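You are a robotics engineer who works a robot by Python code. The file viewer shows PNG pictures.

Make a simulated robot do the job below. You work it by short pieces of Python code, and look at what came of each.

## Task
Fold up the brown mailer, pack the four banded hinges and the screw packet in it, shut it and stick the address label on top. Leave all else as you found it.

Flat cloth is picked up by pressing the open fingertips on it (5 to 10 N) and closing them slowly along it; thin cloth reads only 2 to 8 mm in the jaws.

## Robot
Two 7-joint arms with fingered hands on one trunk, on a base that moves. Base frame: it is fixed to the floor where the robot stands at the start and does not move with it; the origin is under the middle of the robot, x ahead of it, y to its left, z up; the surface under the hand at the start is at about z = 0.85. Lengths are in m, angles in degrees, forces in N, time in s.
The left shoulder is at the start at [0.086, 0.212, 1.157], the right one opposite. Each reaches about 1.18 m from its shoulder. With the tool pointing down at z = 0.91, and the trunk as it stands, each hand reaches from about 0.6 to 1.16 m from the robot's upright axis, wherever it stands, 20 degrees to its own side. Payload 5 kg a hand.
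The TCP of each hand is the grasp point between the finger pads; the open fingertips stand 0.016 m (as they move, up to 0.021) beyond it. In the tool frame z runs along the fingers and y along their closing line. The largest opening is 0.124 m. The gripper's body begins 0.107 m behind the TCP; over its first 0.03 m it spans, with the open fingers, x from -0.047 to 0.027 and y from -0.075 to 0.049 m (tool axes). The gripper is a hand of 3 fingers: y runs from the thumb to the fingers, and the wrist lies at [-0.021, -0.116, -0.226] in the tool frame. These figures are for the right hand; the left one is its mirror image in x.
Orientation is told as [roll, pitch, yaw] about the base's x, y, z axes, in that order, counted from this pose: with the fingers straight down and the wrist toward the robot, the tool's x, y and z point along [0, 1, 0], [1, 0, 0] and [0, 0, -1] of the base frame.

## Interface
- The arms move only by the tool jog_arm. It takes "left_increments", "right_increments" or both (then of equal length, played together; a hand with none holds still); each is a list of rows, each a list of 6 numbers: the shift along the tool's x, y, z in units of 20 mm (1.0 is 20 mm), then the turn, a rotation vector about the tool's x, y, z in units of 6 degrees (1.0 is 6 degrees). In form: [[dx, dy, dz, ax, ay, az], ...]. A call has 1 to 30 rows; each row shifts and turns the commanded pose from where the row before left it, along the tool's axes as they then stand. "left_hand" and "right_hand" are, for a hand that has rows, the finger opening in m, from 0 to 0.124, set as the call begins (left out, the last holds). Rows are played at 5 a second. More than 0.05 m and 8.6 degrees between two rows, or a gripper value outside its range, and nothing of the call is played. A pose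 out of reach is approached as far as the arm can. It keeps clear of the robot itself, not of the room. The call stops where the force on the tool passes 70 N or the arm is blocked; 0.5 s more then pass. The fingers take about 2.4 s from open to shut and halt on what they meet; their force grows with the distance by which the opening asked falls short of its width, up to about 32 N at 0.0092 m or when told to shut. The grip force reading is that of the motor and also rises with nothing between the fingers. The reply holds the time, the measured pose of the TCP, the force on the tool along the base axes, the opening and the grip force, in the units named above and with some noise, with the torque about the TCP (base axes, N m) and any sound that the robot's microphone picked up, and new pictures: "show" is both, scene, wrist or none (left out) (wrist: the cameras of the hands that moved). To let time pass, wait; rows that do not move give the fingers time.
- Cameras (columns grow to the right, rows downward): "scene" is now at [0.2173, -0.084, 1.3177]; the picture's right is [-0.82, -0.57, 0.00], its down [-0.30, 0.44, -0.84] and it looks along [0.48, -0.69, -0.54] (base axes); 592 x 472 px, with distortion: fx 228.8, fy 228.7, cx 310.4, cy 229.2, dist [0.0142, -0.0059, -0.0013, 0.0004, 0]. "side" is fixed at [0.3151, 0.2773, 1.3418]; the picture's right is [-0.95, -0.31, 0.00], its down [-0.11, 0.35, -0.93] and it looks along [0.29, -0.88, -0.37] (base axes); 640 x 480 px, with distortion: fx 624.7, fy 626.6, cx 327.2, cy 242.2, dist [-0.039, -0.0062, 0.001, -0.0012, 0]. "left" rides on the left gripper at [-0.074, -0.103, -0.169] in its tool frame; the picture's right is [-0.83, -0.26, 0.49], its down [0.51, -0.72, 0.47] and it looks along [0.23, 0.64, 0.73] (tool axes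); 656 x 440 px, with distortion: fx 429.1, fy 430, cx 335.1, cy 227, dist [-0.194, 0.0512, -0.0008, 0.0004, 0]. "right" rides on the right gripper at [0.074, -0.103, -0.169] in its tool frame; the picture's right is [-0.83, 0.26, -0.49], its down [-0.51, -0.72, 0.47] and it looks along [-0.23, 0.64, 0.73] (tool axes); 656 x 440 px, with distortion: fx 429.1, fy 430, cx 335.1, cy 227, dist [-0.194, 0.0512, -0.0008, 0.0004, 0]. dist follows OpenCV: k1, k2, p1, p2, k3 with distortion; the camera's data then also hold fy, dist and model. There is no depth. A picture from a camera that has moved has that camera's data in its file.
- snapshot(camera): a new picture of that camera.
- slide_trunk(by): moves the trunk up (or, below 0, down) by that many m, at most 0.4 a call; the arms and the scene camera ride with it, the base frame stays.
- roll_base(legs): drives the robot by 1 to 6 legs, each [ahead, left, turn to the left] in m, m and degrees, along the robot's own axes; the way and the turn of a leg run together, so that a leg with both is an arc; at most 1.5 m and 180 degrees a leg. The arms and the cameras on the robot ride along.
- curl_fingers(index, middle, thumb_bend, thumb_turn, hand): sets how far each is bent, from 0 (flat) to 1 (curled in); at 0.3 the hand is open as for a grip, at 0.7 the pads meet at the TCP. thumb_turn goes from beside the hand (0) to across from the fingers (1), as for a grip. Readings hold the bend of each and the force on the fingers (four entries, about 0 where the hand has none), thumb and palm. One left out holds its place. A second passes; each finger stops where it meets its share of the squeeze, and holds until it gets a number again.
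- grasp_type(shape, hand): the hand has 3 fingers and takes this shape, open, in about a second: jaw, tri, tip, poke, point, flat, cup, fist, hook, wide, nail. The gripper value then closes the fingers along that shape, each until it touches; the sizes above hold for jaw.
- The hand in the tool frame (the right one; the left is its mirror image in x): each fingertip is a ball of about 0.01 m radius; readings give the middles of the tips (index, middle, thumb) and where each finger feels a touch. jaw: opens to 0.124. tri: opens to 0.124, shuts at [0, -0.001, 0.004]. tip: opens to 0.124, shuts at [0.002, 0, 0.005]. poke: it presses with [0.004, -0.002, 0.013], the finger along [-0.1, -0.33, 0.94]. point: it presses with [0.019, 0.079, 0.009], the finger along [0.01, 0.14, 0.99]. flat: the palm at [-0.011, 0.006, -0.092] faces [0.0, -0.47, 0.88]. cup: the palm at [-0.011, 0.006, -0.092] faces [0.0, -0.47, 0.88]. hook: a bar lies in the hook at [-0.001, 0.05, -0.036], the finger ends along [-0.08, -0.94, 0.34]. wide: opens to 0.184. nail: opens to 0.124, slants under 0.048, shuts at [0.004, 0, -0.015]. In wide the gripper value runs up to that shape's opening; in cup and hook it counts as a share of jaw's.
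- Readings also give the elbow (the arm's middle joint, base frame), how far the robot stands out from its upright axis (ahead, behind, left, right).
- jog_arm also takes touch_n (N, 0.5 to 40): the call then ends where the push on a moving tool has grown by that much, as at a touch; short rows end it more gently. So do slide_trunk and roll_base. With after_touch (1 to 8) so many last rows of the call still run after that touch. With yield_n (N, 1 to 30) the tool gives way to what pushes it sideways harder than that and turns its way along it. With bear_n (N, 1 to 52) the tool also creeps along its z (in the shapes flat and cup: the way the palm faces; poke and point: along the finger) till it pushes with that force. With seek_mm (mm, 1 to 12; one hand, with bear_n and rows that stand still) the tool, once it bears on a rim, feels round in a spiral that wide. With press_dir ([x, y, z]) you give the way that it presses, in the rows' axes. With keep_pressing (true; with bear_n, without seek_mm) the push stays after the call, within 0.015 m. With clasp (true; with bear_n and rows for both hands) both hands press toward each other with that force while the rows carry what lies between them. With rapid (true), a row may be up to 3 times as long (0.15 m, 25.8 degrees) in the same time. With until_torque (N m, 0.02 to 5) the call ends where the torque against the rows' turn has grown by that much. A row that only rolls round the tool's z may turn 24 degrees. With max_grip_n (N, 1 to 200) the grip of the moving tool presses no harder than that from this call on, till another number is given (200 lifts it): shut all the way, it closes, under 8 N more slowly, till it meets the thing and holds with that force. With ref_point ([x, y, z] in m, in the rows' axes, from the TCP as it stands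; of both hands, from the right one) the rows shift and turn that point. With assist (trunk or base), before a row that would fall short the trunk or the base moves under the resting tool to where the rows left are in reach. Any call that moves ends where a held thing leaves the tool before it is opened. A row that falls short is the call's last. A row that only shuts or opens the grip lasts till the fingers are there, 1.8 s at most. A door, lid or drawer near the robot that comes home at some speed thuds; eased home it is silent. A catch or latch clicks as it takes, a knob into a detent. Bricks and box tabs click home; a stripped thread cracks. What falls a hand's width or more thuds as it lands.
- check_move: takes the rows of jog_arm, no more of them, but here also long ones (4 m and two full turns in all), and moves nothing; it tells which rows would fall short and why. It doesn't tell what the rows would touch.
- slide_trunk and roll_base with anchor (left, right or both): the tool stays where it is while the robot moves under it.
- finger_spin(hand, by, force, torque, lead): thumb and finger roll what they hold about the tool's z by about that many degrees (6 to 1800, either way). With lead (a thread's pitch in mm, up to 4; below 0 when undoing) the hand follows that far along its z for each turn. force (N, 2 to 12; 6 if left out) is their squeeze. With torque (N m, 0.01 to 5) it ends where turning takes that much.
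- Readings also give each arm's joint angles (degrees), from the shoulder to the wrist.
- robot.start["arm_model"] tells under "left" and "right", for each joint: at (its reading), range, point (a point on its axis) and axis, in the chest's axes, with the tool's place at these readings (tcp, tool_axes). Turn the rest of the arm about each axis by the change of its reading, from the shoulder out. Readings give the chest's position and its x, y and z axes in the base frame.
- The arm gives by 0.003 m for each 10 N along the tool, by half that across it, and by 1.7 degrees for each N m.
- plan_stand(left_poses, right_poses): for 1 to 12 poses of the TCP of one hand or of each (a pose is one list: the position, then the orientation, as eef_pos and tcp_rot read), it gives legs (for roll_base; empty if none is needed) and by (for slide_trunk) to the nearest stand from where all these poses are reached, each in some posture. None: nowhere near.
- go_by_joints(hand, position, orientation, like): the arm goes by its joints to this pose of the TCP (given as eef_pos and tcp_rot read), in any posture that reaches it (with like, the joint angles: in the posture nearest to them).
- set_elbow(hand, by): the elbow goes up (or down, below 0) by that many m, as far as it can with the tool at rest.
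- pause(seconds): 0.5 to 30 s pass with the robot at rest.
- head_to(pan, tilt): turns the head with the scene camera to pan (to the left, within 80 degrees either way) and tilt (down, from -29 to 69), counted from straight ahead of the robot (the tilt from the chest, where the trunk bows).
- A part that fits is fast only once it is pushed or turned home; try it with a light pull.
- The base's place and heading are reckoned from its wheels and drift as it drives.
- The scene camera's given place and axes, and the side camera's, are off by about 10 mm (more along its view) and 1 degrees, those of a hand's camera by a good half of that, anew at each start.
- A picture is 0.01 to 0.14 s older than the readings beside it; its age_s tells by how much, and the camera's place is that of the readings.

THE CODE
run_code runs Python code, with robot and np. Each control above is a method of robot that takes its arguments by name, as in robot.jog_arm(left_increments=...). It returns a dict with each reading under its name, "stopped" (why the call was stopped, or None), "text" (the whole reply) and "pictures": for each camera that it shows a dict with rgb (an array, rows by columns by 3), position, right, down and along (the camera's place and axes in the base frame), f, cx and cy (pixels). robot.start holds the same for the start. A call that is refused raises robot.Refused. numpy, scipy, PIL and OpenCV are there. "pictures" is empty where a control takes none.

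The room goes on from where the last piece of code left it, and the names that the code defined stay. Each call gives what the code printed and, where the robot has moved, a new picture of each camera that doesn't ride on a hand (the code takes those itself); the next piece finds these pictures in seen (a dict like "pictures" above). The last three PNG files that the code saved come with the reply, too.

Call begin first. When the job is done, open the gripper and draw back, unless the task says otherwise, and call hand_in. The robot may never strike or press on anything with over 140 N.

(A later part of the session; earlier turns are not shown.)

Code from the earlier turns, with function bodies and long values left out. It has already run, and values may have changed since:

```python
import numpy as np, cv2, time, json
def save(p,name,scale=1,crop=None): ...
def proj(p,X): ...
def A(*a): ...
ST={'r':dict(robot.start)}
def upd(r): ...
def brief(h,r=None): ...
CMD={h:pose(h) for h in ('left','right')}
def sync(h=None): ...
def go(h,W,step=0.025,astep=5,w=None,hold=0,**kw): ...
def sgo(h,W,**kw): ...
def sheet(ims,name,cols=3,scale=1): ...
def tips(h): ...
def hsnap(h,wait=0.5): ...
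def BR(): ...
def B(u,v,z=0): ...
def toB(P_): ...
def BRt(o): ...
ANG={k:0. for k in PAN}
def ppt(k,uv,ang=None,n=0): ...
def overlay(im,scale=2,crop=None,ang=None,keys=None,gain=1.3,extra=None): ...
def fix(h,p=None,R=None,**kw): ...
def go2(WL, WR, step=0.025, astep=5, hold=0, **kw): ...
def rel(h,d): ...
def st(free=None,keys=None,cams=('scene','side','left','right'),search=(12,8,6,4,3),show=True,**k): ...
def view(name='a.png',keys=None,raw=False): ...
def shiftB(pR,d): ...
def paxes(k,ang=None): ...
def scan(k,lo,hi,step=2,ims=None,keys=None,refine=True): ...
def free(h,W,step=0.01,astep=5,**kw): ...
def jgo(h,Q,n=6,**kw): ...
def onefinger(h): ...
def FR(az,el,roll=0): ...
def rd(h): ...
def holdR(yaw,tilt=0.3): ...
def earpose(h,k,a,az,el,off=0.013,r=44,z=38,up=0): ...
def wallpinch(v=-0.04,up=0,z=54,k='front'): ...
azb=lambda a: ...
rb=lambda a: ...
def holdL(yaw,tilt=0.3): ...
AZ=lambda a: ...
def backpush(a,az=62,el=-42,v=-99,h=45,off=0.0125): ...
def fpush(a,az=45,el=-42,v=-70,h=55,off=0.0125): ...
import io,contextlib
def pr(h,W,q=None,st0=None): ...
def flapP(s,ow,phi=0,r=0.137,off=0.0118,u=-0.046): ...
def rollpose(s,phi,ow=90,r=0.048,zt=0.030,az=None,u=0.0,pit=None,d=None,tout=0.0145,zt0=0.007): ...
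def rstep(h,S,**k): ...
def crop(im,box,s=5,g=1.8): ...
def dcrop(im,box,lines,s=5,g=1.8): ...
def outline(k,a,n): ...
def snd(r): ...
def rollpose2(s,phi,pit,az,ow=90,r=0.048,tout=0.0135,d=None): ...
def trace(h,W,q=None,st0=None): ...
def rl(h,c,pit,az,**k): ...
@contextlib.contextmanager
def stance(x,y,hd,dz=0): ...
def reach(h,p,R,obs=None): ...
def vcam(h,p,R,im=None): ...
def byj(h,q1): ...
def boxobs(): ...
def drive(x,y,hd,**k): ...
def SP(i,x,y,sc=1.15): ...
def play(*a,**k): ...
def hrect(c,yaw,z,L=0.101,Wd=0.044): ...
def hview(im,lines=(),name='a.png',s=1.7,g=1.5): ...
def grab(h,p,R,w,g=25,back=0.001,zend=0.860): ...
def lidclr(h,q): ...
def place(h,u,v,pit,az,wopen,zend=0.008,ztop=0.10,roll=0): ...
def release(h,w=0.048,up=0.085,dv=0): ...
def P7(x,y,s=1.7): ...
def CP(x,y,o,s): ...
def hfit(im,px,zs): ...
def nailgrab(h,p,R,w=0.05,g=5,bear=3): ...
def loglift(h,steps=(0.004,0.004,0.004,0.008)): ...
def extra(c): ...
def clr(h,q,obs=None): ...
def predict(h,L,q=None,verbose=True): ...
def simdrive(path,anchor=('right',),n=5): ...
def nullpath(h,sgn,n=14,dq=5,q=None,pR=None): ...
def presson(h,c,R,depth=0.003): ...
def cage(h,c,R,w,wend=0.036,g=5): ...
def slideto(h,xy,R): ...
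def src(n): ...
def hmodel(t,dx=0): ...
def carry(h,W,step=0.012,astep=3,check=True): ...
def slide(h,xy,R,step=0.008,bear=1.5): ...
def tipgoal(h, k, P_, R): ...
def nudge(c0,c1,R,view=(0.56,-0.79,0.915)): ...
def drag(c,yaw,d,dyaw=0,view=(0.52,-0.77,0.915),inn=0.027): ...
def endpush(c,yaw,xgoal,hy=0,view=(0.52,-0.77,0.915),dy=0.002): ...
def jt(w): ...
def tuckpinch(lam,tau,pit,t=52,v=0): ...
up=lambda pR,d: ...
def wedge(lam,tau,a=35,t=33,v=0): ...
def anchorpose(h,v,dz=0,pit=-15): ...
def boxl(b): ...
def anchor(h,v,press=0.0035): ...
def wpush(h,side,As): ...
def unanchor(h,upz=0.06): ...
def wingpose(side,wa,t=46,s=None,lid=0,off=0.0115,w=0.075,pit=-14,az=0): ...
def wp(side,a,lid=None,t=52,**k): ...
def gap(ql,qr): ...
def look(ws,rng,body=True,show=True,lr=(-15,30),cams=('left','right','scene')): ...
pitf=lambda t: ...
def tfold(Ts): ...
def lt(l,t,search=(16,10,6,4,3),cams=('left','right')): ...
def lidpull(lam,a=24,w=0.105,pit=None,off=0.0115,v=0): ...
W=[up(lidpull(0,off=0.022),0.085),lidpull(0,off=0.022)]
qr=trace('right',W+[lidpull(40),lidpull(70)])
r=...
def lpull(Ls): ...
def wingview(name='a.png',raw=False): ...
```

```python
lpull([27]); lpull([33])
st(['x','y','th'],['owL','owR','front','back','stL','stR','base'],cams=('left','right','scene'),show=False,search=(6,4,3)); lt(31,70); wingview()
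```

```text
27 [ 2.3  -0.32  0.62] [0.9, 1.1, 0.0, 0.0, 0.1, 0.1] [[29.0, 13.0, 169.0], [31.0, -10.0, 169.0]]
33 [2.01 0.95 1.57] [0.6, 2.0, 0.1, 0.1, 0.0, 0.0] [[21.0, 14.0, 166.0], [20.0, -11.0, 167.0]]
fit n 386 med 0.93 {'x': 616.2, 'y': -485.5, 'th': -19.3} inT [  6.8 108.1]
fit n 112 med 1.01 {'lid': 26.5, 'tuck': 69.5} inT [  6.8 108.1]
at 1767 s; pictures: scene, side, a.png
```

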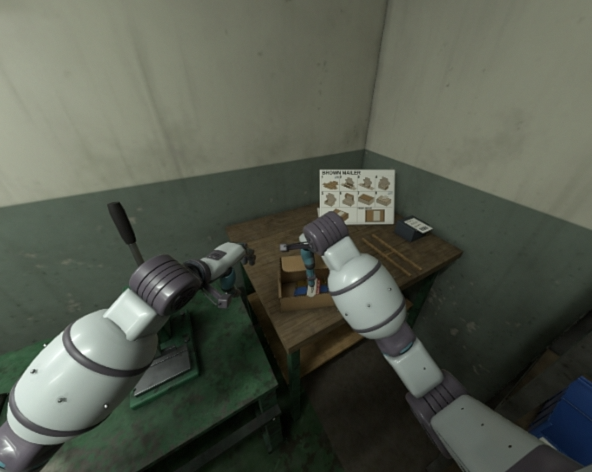

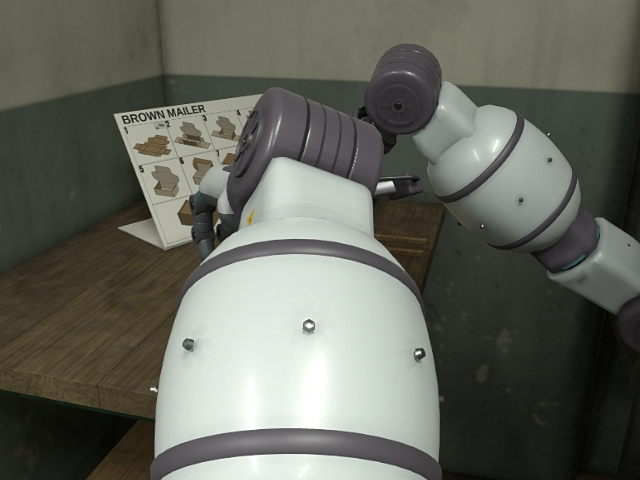

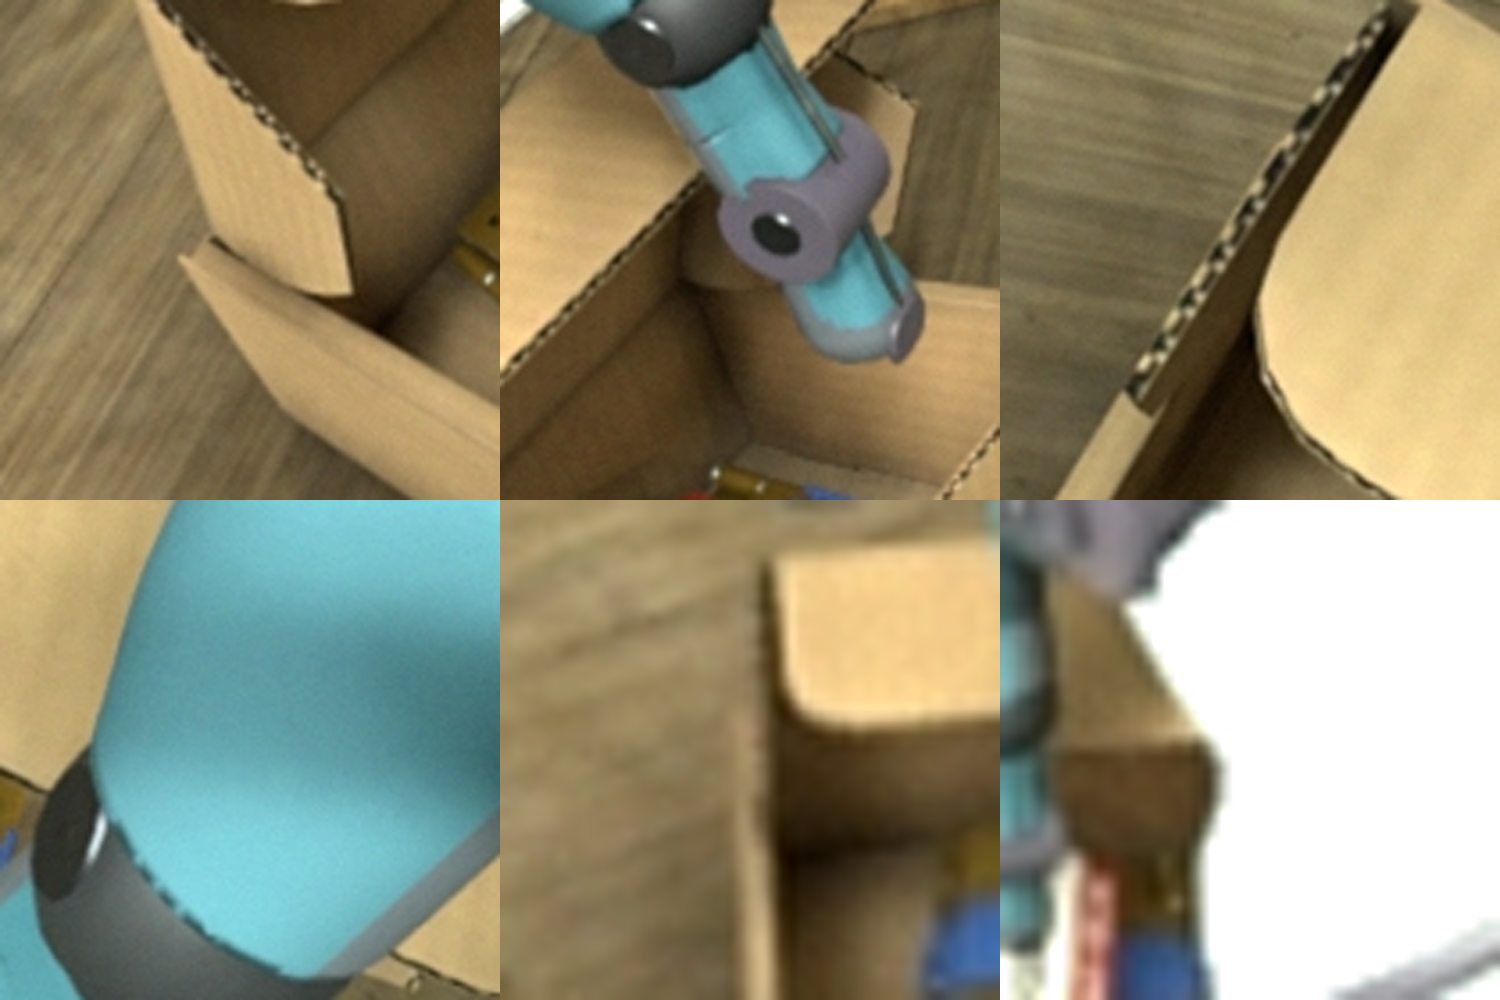

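```python
IMa=dict(IM)
r=sgo('left',[(B(-0.04,0.27,0.17),BRt((0,-22,-42)))],step=0.015,hold=1,quiet=True); upd(robot.pause(seconds=0.6))
st(None,cams=('left','right','scene','side'),show=False)
ims=[IM['left'],IMa['left'],IM['right']]
scan('wgL',60,100,ims=ims); scan('wgR',60,100,ims=ims)
sheet([overlay(IM['left'],1.5),crop(IM['left'],(280,0,656,300),2.2,1.8),overlay(IM['right'],1.5),crop(IM['side'],(150,130,430,400),2.4,1.5)],'a.png',2)
```

```text
pred left clear (0.074, 'fore', 'ram') ikerr 0.0002 q [ 40.  45. -35. 111.  60. -47.  -5.] elb [0.34 0.31 1.08]
scan wgL [(88, np.float64(0.125)), (90, np.float64(0.122)), (86, np.float64(0.119)), (84, np.float64(0.114))] fit n 116 med 1.52 {'wgL': 88.0} inT [  6.8 108.1]
scan wgR [(78, np.float64(0.107)), (76, np.float64(0.106)), (80, np.float64(0.105)), (82, np.float64(0.104))] fit n 51 med 1.50 {'wgR': 78.3} inT [  6.8 108.1]
at 1769 s; pictures: scene, side, a.png
```

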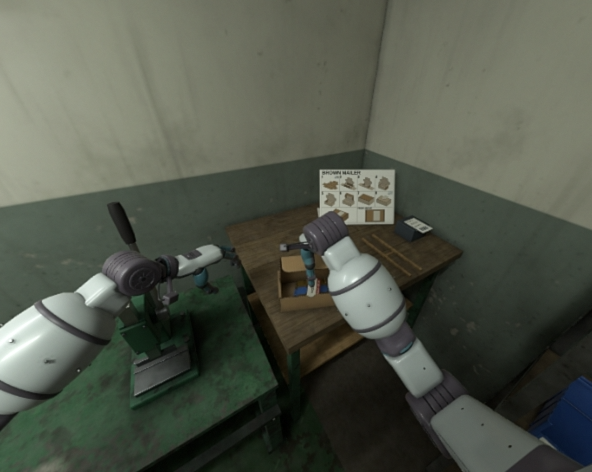

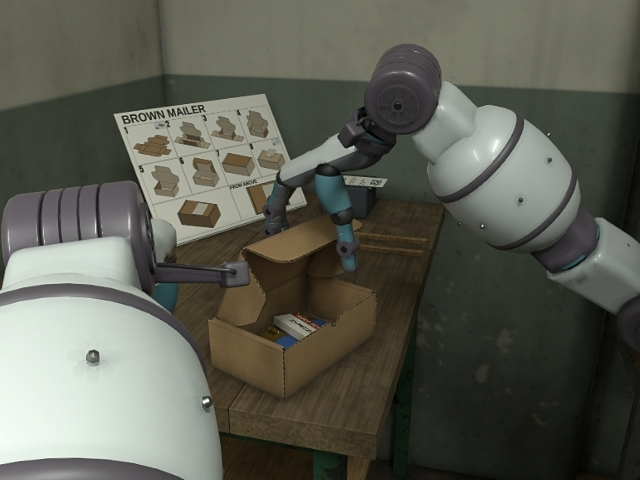

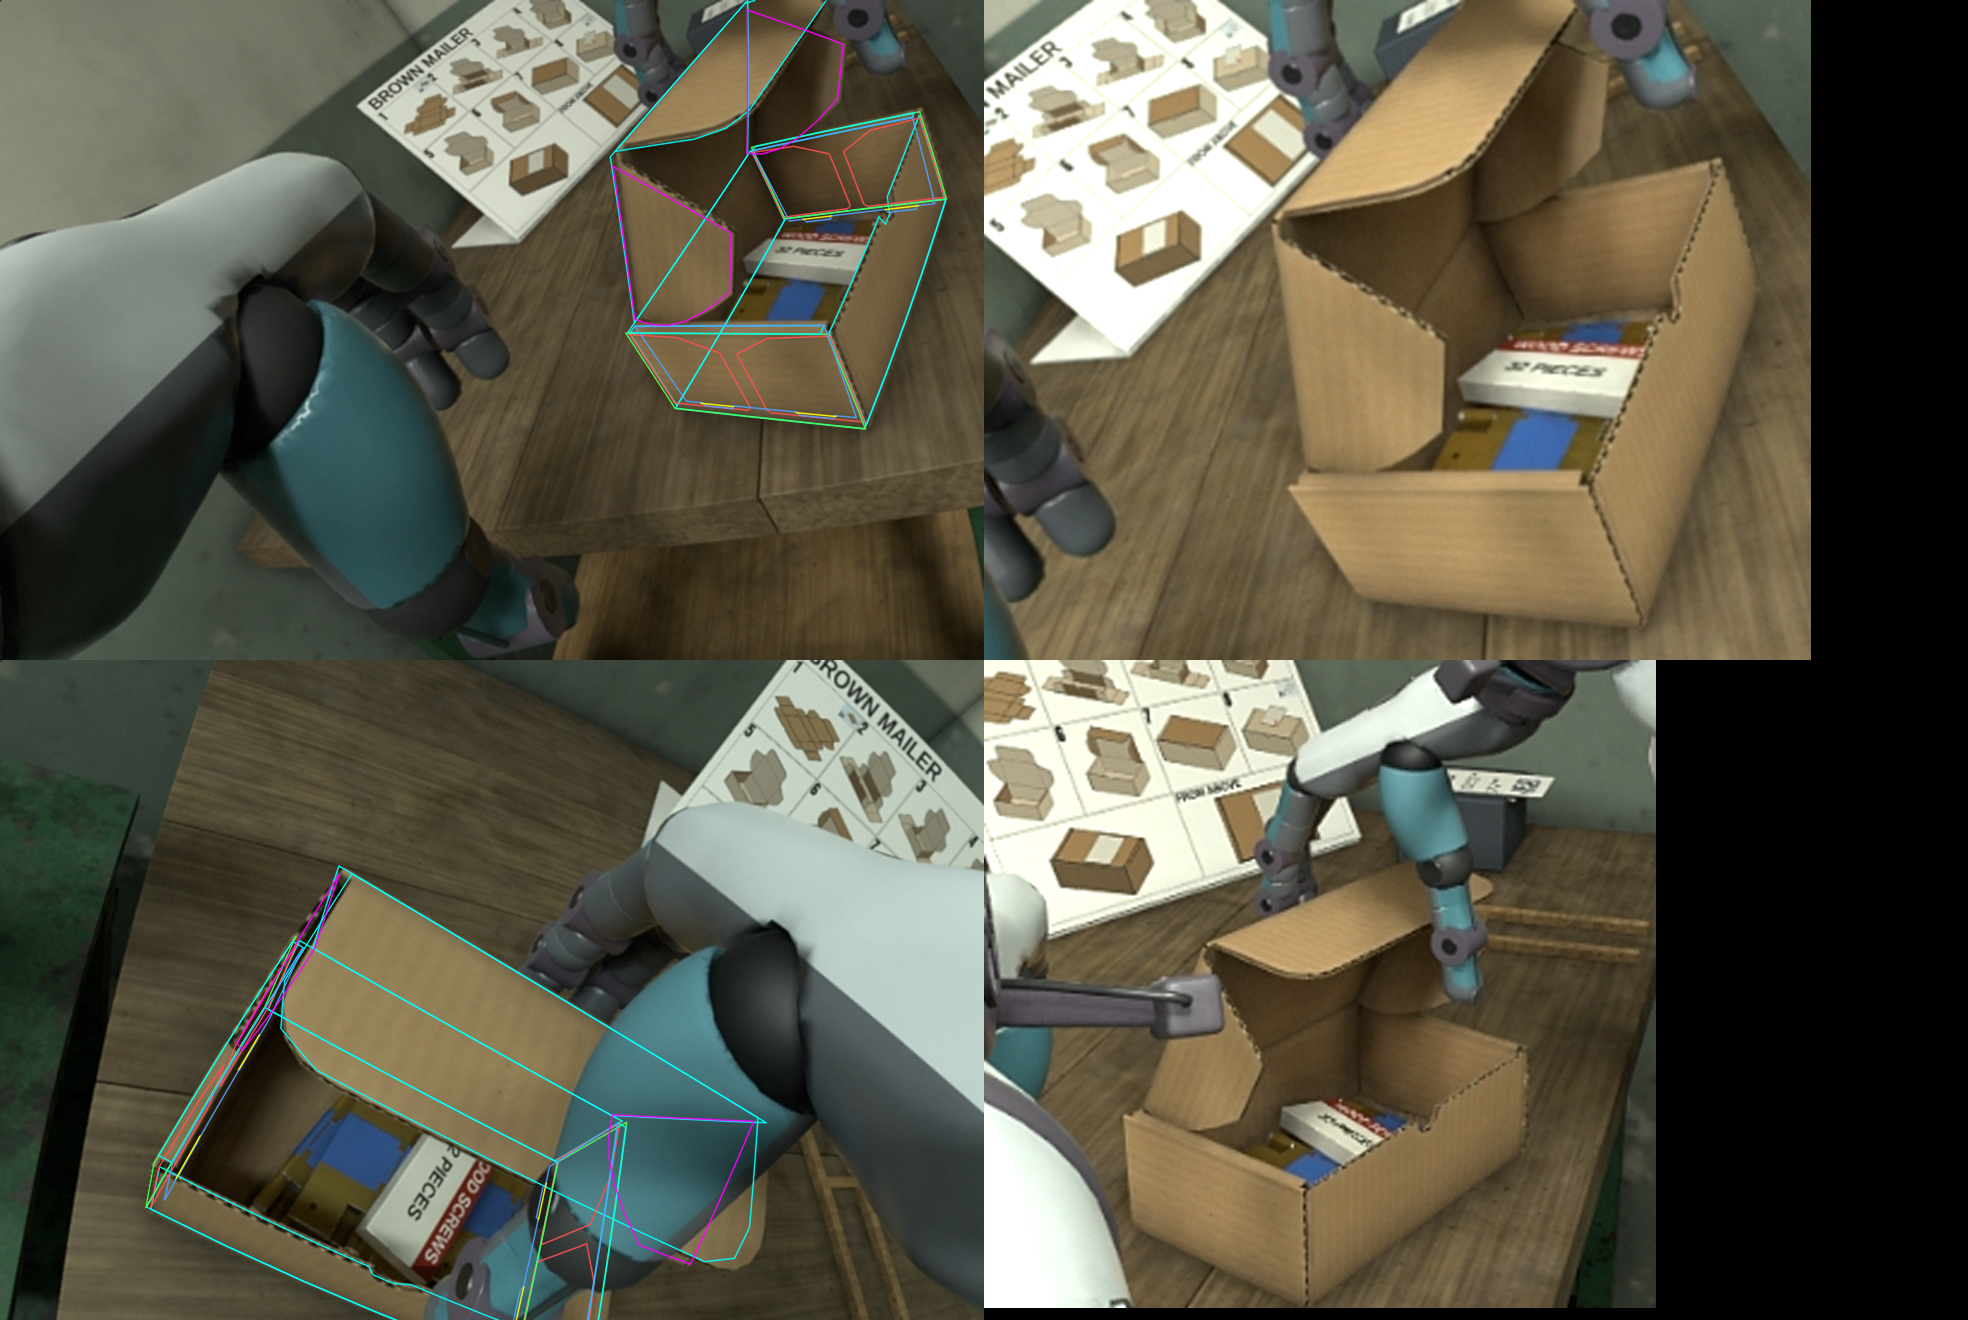

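```python
def lidpullH(h,lam,a=24,w=0.105,pit=-5,off=0.0115,v=0,az=0):
    F=ppt('lid',(268.6-a,v),dict(ANG,lid=lam),-off)[0]; R=BRt((0,pit,az)); t=jt(w)*A(1 if h=='right' else -1,1,1)
    k=min((0,1),key=lambda i:(R@t[i])@paxes('lid',dict(ANG,lid=lam))[:,2]*-1)   # the tip nearest the lid
    return (F-R@t[k],R)
sync('right')
r=free('right',[lidpull(20),lidpull(10),lidpull(0,off=0.02)],step=0.005); r=free('right',[rel('right',(0,0,0.08))],step=0.01)
def wingin(lam,wa=94,off=0.0115,s=85,t=45,w=0.04):
    P_=ppt('wgR',(139.4+s,-(96+t)),dict(ANG,lid=lam,wgR=wa),-off)[0]; R=BRt((0,-25,40)); return (P_-R@jt(w)[0],R)
WR=[(B(-0.02,-0.16,0.26),BRt((0,-15,20))),wingin(10,80,0.045)]
WL=[(B(-0.05,0.16,0.27),BRt((0,-15,-25))),up(lidpullH('left',6,v=50,az=-15,off=0.024),0.08)]
qr=trace('right',WR+[wingin(10),wingin(46)]); ql=trace('left',WL+[lidpullH('left',10,v=50,az=-15),lidpullH('left',46,v=50,az=-15)]); print(gap(ql,qr))
r=go('right',WR,step=0.012,w=0.04,hold=1,quiet=True); print(snd(r))
r=sgo('left',WL,step=0.015,w=0.105,hold=1,quiet=True); print(snd(r)); upd(robot.pause(seconds=0.5))
st(['x','y','th'],['owL','owR','front','back','stL','stR','base'],cams=('left','right','scene'),show=False,search=(8,6,4,3)); lt(10,70); scan('wgR',60,100); view()
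```

```text
[-20.0, -160.0, 260.0] (0.124, 'upper', 'shelf') 0.0 [31.0, 34.0, -1.0, 117.0, 42.0, -81.0, 4.0] [0.03, -0.66, 1.02]
   [1.0, -173.0, 142.0] (0.114, 'fore', 'shelf') 0.0 [22.0, 34.0, 1.0, 102.0, 68.0, -60.0, -33.0] [-0.02, -0.64, 0.99]
   [-8.0, -129.0, 141.0] (0.127, 'fore', 'shelf') 0.0 [22.0, 32.0, -1.0, 106.0, 63.0, -60.0, -28.0] [-0.02, -0.63, 0.98]
   [-42.0, -129.0, 91.0] (0.145, 'fore', 'shelf') 0.0 [15.0, 31.0, 0.0, 107.0, 63.0, -56.0, -32.0] [-0.06, -0.61, 0.97]
   [-50.0, 160.0, 270.0] (0.089, 'fore', 'ram') 0.0 [51.0, 30.0, -39.0, 120.0, 33.0, -79.0, 28.0] [0.41, 0.18, 1.07]
   [24.0, 74.0, 259.0] (0.136, 'upper', 'ram') 0.0 [61.0, 14.0, -46.0, 101.0, 27.0, -89.0, 34.0] [0.45, 0.04, 1.1]
   [4.0, 74.0, 177.0] (0.142, 'upper', 'ram') 0.0 [55.0, 16.0, -48.0, 102.0, 22.0, -84.0, 36.0] [0.42, 0.06, 1.06]
   [-57.0, 74.0, 153.0] (0.15, 'fore', 'ram') 0.0 [50.0, 19.0, -50.0, 110.0, 19.0, -86.0, 39.0] [0.39, 0.09, 1.04]
(0.196, 'cam', 'cam')
['stops so far: 2']
  pred left clear (0.093, 'fore', 'ram') ikerr 0.0001 q [ 61.  14. -46. 101.  27. -89.  34.] elb [0.45 0.04 1.1 ]
['stops so far: 2']
fit n 362 med 0.51 {'x': 615.2, 'y': -489.2, 'th': -19.5} inT [  5.6 104.4]
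fit n 113 med 0.51 {'lid': 11.3, 'tuck': 67.3} inT [  5.6 104.4]
scan wgR [(86, np.float64(0.122)), (84, np.float64(0.122)), (88, np.float64(0.116)), (90, np.float64(0.109))] fit n 88 med 0.51 {'wgR': 85.6} inT [  5.6 104.4]
at 1786 s; pictures: scene, side, a.png
```

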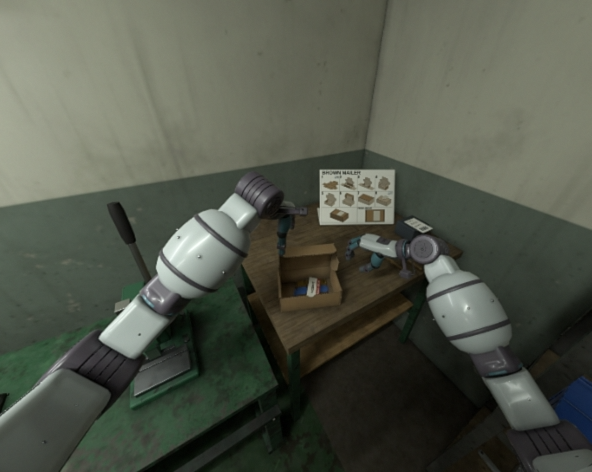

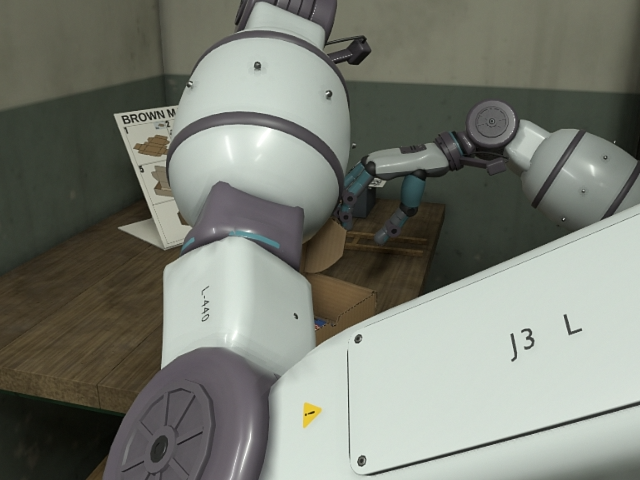

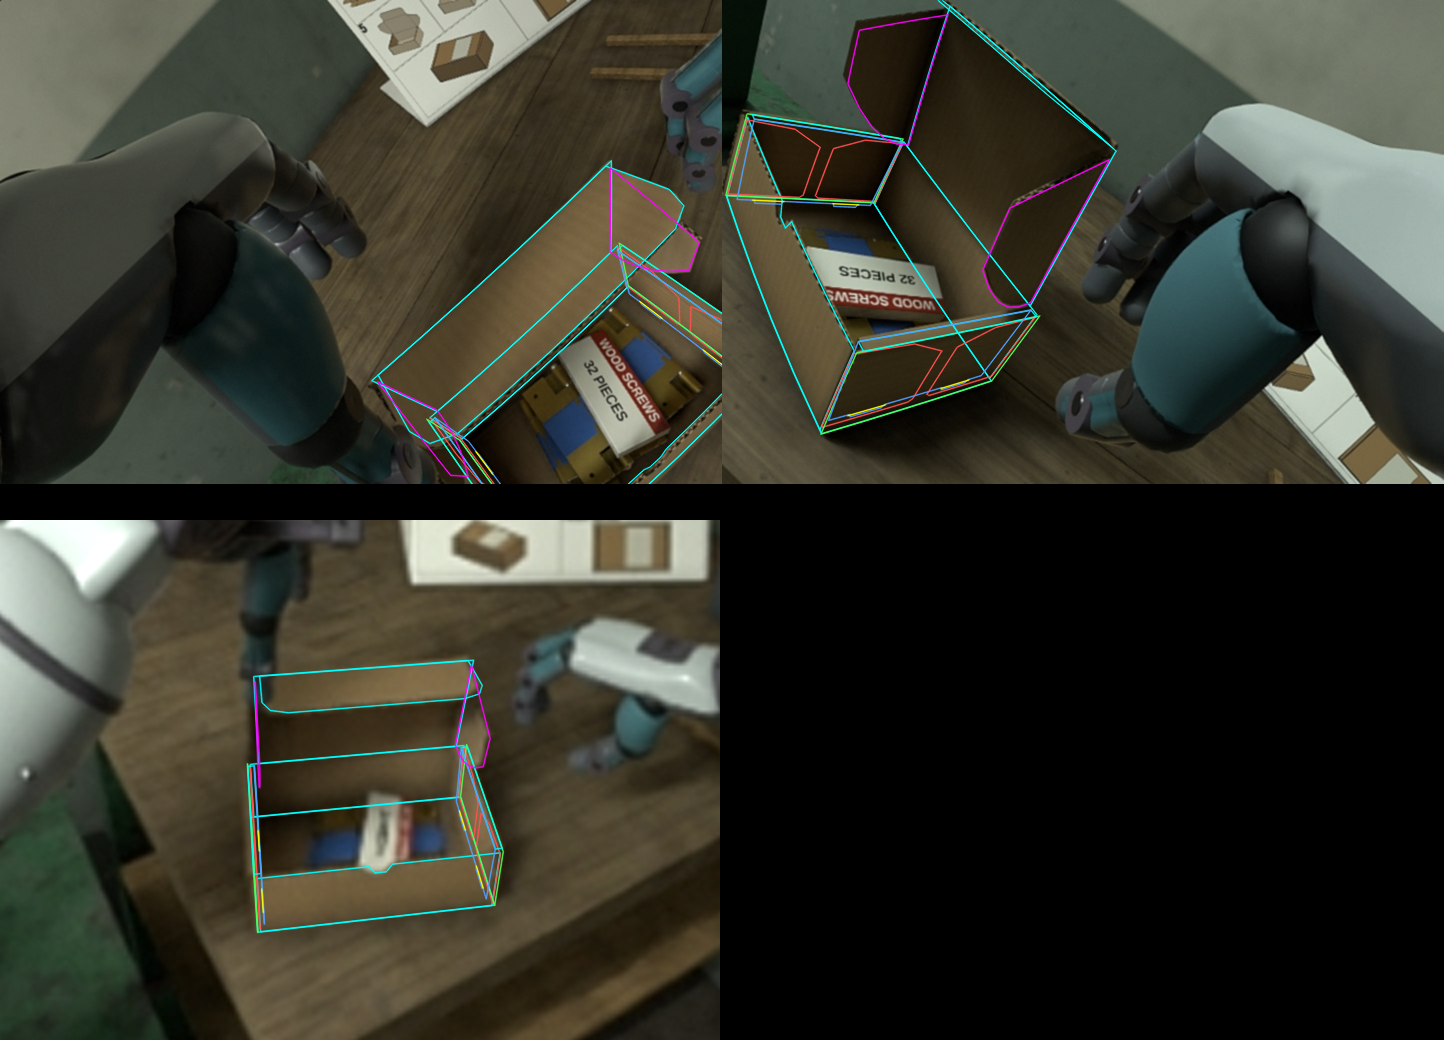

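```python
LP=lambda l,off=0.0115:lidpullH('left',l,v=40,az=-15,off=off)
go('left',[up(LP(10,0.022),0.07)],step=0.012,hold=1,quiet=True); fix('left')
with contextlib.redirect_stdout(io.StringIO()): r=go('left',[LP(10,0.022)],step=0.005,touch_n=2,quiet=True)
print(r['stopped'],(toB(tips('left'))*1000).round().tolist())
r=go('right',[wingin(11,80,0.018)],step=0.006,hold=1,quiet=True); fix('right'); r=go('right',[wingin(11,96)],step=0.003,hold=2,quiet=True); print(r['right_finger forces'],(toB(tips('right'))*1000).round().tolist())
def both(Ls,wa=96):
    r=go2([LP(l) for l in Ls],[wingin(l,wa) for l in Ls],step=0.004,quiet=True)
    r=upd(robot.pause(seconds=0.5)); print(Ls[-1],(A(r['left_mean force'])@BR()).round(2),r['left_finger forces'][:2],r['right_finger forces'][:2]); return r
both([12,17,22]); both([26,30])
st(['x','y','th'],['owL','owR','front','back','stL','stR','base'],cams=('left','right','scene'),show=False,search=(8,6,4,3)); lt(28,68)
sheet([crop(IM['right'],(0,0,400,400),2.2,2.0),crop(IM['left'],(256,40,656,440),2.2,1.6)],'a.png',2)
```

```text
None [[72.0, 40.0, 179.0], [78.0, 64.0, 180.0], [-46.0, 80.0, 169.0]]
[0.8, 0.0, 0.1, 0.0, 0.0, 0.0] [[7.0, -103.0, 149.0], [22.0, -122.0, 148.0], [-31.0, -146.0, 124.0]]
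22 [ 1.82 -0.3  -0.42] [0.7, 0.1] [0.7, 0.1]
30 [1.79 0.49 0.3 ] [1.6, 0.0] [0.9, 0.0]
fit n 465 med 0.52 {'x': 614.0, 'y': -489.4, 'th': -19.1} inT [  4.3 104.3]
fit n 107 med 0.85 {'lid': 27.0, 'tuck': 67.6} inT [  4.3 104.3]
at 1799 s; pictures: scene, side, a.png
```

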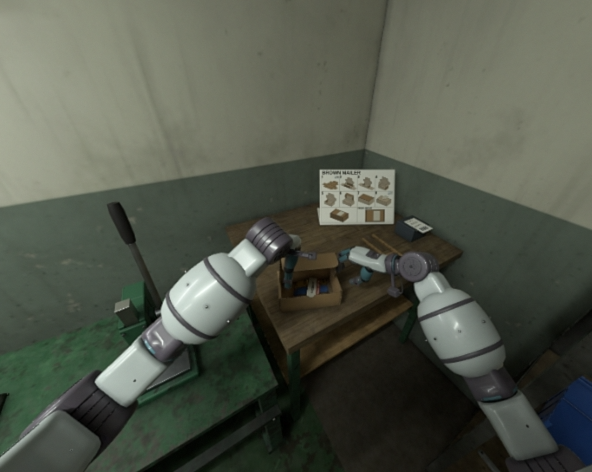

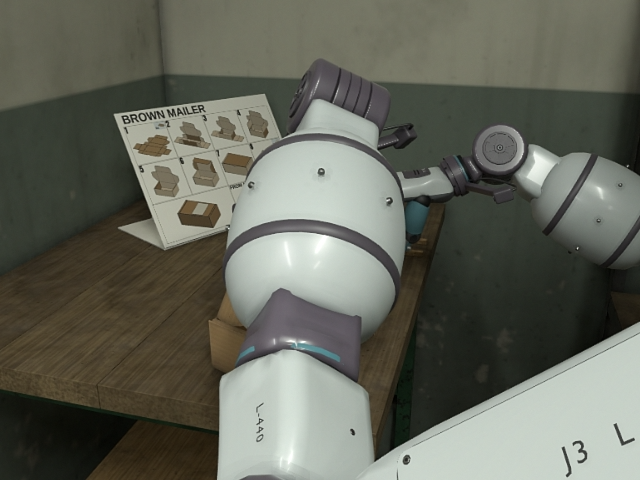

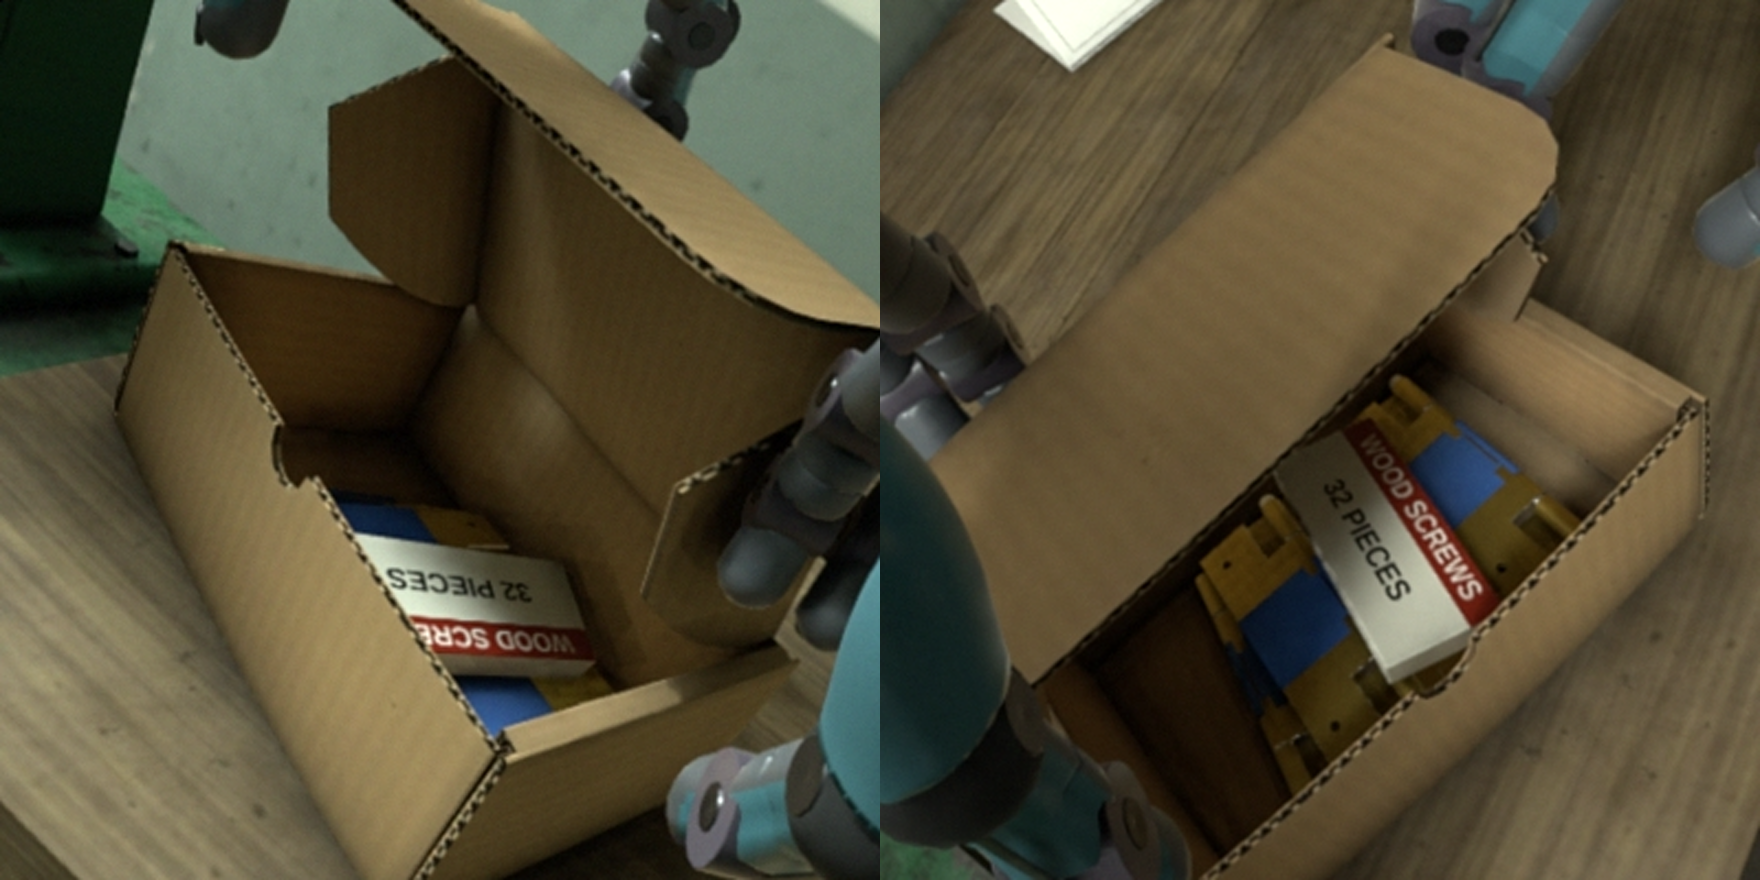

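```python
T=[]
for Ls in ([34,37],[41,44],[48]):
    r=both(Ls); T.append(crop(hsnap('right',0),(0,0,400,400),1.6,2.0))
    if r['left_finger forces'][0]>3.2: break
st(['x','y','th'],['owL','owR','front','back','stL','stR','base'],cams=('left','right','scene'),show=False,search=(8,6,4,3)); lt(Ls[-1]-2,68)
sheet(T+[crop(IM['left'],(256,40,656,440),1.6,1.6)],'a.png',2)
```

```text
37 [1.97 0.43 0.79] [2.3, 0.0] [0.4, 0.0]
44 [ 2.05 -0.23  1.5 ] [2.3, 0.0] [0.8, 0.2]
48 [ 1.76 -0.03  2.21] [2.4, 0.0] [2.3, 0.0]
fit n 403 med 0.97 {'x': 611.0, 'y': -486.8, 'th': -18.3} inT [  1.5 107. ]
fit n 122 med 1.13 {'lid': 43.8, 'tuck': 68.5} inT [  1.5 107. ]
at 1804 s; pictures: scene, side, a.png
```

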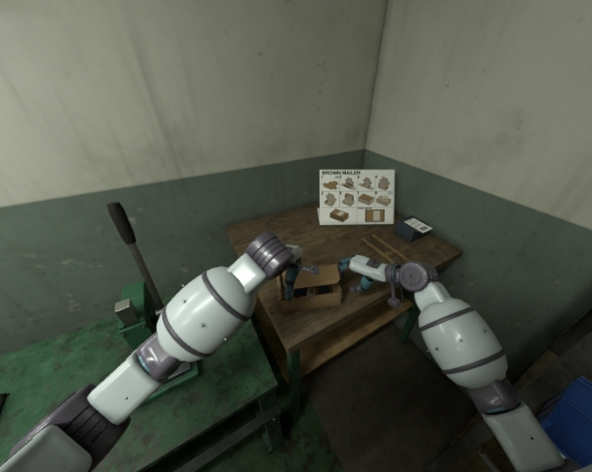

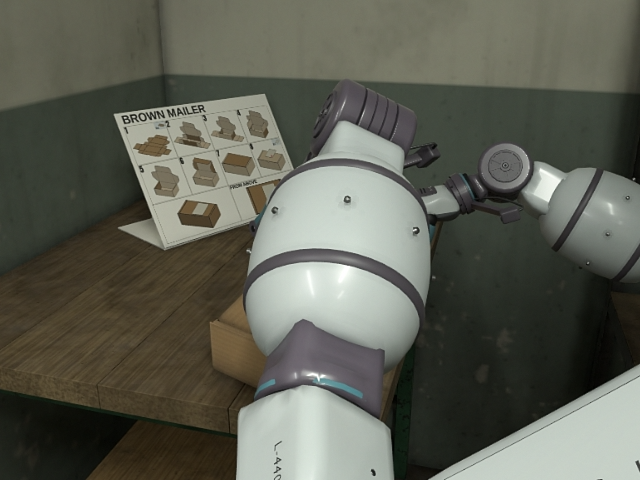

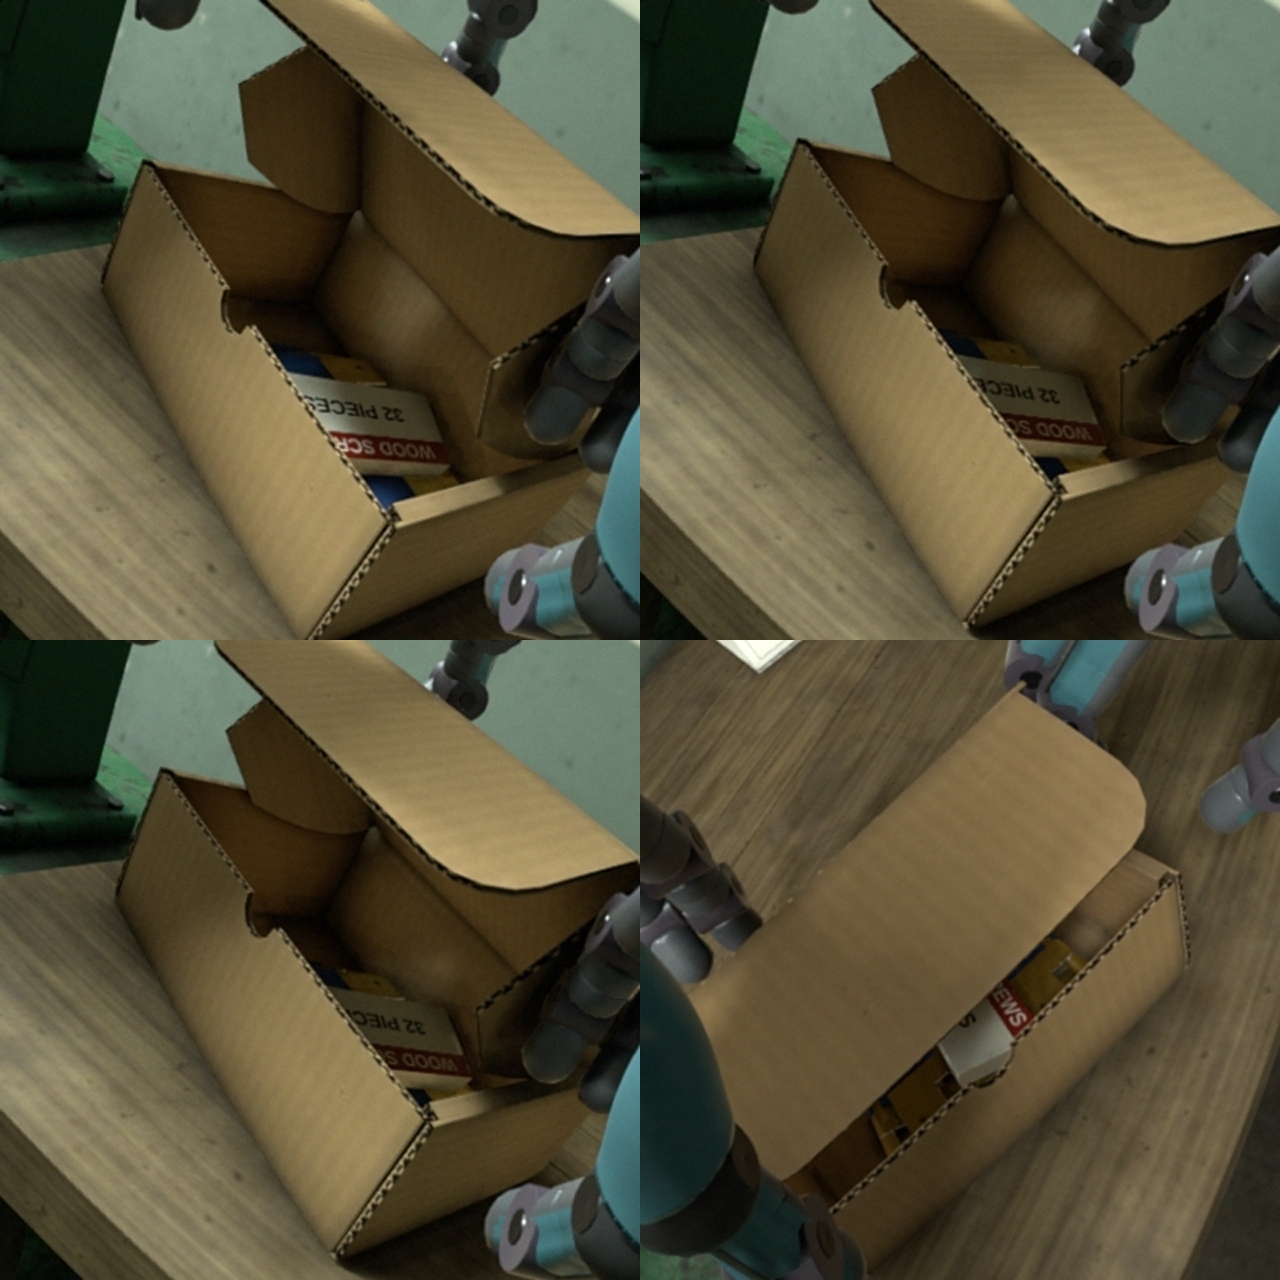

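```python
r=free('right',[shiftB(CMD['right'],(-0.01,-0.035,0.005))],step=0.006)
r=go('left',[LP(51),LP(55)],step=0.004,hold=2,quiet=True); print(r['left_finger forces'])
def tpush(lam,tau,t=46,off=0.0115,v=-32,pit=-42,w=0.05):
    F=ppt('tuck',(268.6+t,v),dict(ANG,lid=lam,tuck=tau),-off)[0]; R=BRt((0,pit,0)); tt=jt(w)
    return (F-R@((tt[0]+tt[1])/2),R)
WR=[(B(-0.14,-0.15,0.13),BRt((0,-35,20))),tpush(52,68,off=0.035)]
qr=trace('right',WR+[tpush(52,68),tpush(52,107),tpush(63,106)]); print(gap(A(ST['r']['left_joint angles']),qr))
r=go('right',WR,step=0.012,w=0.05,hold=1,quiet=True); fix('right'); print(snd(r)); upd(robot.pause(seconds=0.5))
st(['x','y','th'],['owL','owR','front','back','stL','stR','base'],cams=('left','right','scene'),show=False,search=(8,6,4,3)); lt(52,68); view()
print((toB(tips('left'))*1000).round().tolist(),(toB(tips('right'))*1000).round().tolist())
```

```text
[2.0, 0.1, 0.0, 0.0, 0.0, 0.1]
   [-140.0, -150.0, 130.0] (0.116, 'fore', 'shelf') 0.0 [-5.0, 21.0, 14.0, 128.0, 46.0, -47.0, -18.0] [-0.19, -0.5, 0.93]
   [-120.0, -28.0, 141.0] (0.212, 'cam', 'table') 0.0 [-4.0, -12.0, 3.0, 132.0, 3.0, -40.0, -14.0] [-0.1, -0.24, 0.91]
   [-108.0, -28.0, 120.0] (0.189, 'cam', 'table') 0.0 [-3.0, -12.0, 3.0, 129.0, 3.0, -37.0, -14.0] [-0.1, -0.24, 0.91]
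   [-90.0, -28.0, 94.0] (0.158, 'cam', 'table') 0.0 [-2.0, -11.0, 4.0, 124.0, 4.0, -34.0, -14.0] [-0.1, -0.25, 0.9]
   [-96.0, -28.0, 69.0] (0.141, 'cam', 'table') 0.0 [-4.0, -11.0, 4.0, 122.0, 4.0, -31.0, -14.0] [-0.11, -0.25, 0.9]
(0.123, 'cam', 'wrist')
right pos [0.5131, -0.6254, 0.9452] rot [-0.2, -25.4, 20.9] F [-0.5, -0.2, -0.9] w 0.0412 ff [0.1, 0.1, 0.0, 0.0, 0.0, 0.0] elb [-0.1026, -0.7788, 1.1617] q [24.5, 63.9, -32.0, 106.8, 80.0, -23.3, -21.0] STOP stopped in row 1 (right hand): the arm was blocked (forearm on something outside); the commanded pose is now the measured one
   err mm [  24.5 -149.5  -47.5] deg [-0.6 16.9 38.8]
   NOTE ['the right forearm leant on something, up to 37 N', 'stops so far: 3']
   NOTE ['the right forearm leant on something, up to 5 N', 'stops so far: 3']
['the right forearm leant on something, up to 37 N', 'stops so far: 3', 'stopped in row 1 (right hand): the arm was blocked (forearm on something outside); the commanded pose is now the measured one']
fit n 374 med 0.56 {'x': 610.3, 'y': -484.4, 'th': -17.1} inT [  1.  109.5]
fit n 123 med 0.83 {'lid': 53.3, 'tuck': 62.5} inT [  1.  109.5]
[[-8.0, 39.0, 142.0], [-2.0, 63.0, 143.0], [-126.0, 82.0, 133.0]] [[-33.0, -140.0, 100.0], [-19.0, -158.0, 101.0], [-72.0, -180.0, 77.0]]
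at 1811 s; pictures: scene, side, a.png
```

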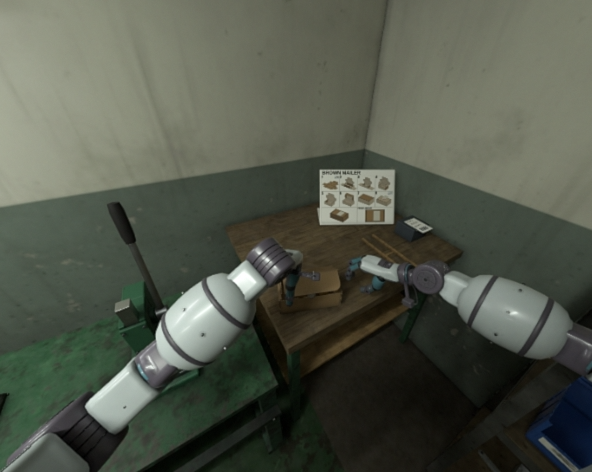

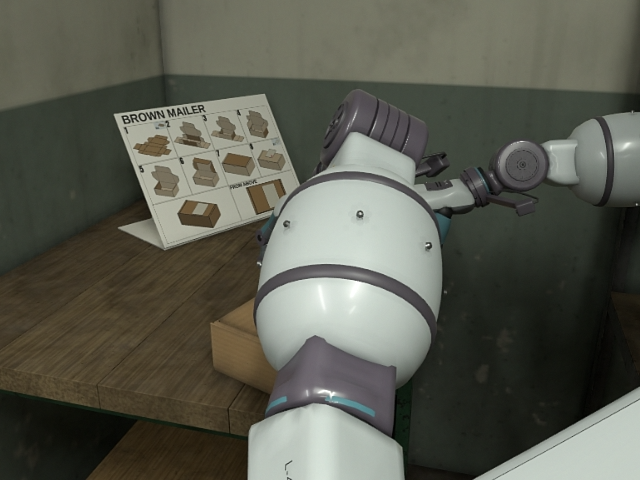

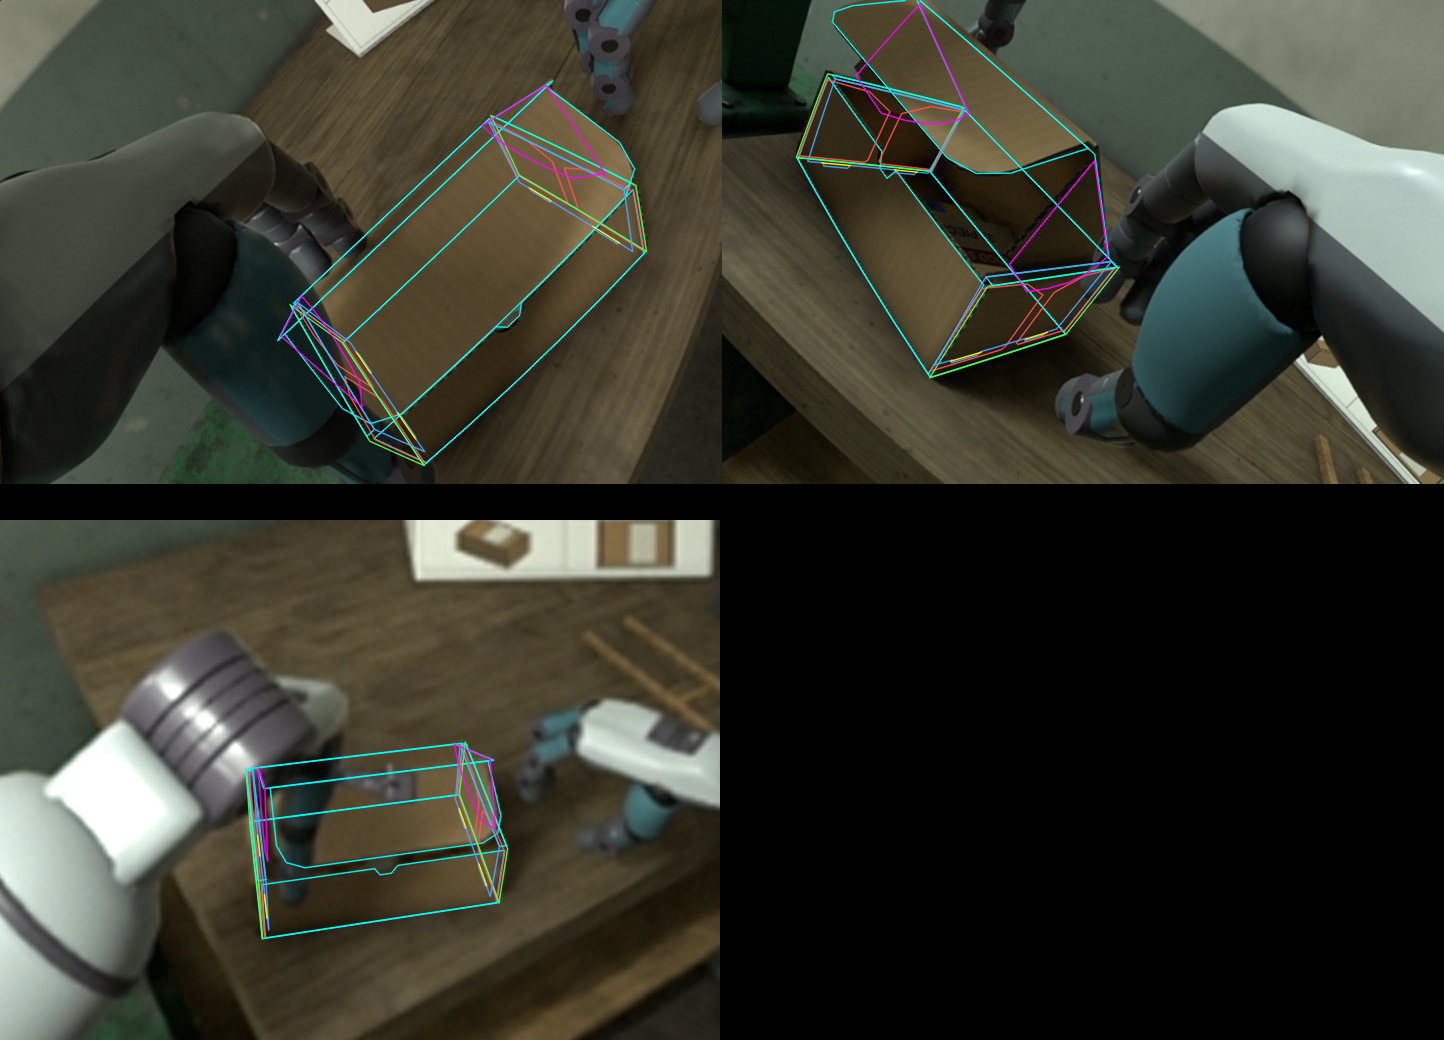

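```python
r=upd(robot.set_elbow(hand='right',by=-0.08)); sync('right'); brief('right'); print(snd(r))
r=upd(robot.set_elbow(hand='right',by=-0.07)); sync('right'); brief('right'); print(snd(r))
r=robot.head_to(pan=-80,tilt=30); upd(r); im=r['pictures']['scene']
save(crop(im,(0,0,592,472),2,2.0),'a.png')
upd(robot.head_to(pan=-12,tilt=35))
```

```text
right pos [0.5143, -0.6268, 0.944] rot [-0.2, -25.4, 20.9] F [0.3, -0.2, 0.4] w 0.0412 ff [0.1, 0.0, 0.1, 0.0, 0.0, 0.0] elb [-0.1115, -0.736, 1.0885] q [16.1, 54.0, -15.6, 106.8, 76.5, -34.8, -26.0] 
['stops so far: 3']
right pos [0.5142, -0.6273, 0.9443] rot [-0.2, -25.5, 20.9] F [0.1, 0.5, -0.4] w 0.0412 ff [0.1, 0.1, 0.0, 0.0, 0.0, 0.0] elb [0.245, -0.2921, 1.013] q [45.5, -21.5, 60.3, 106.7, 22.0, -107.5, -82.6] 
['stops so far: 3']
at 1820 s; pictures: scene, side, a.png
```

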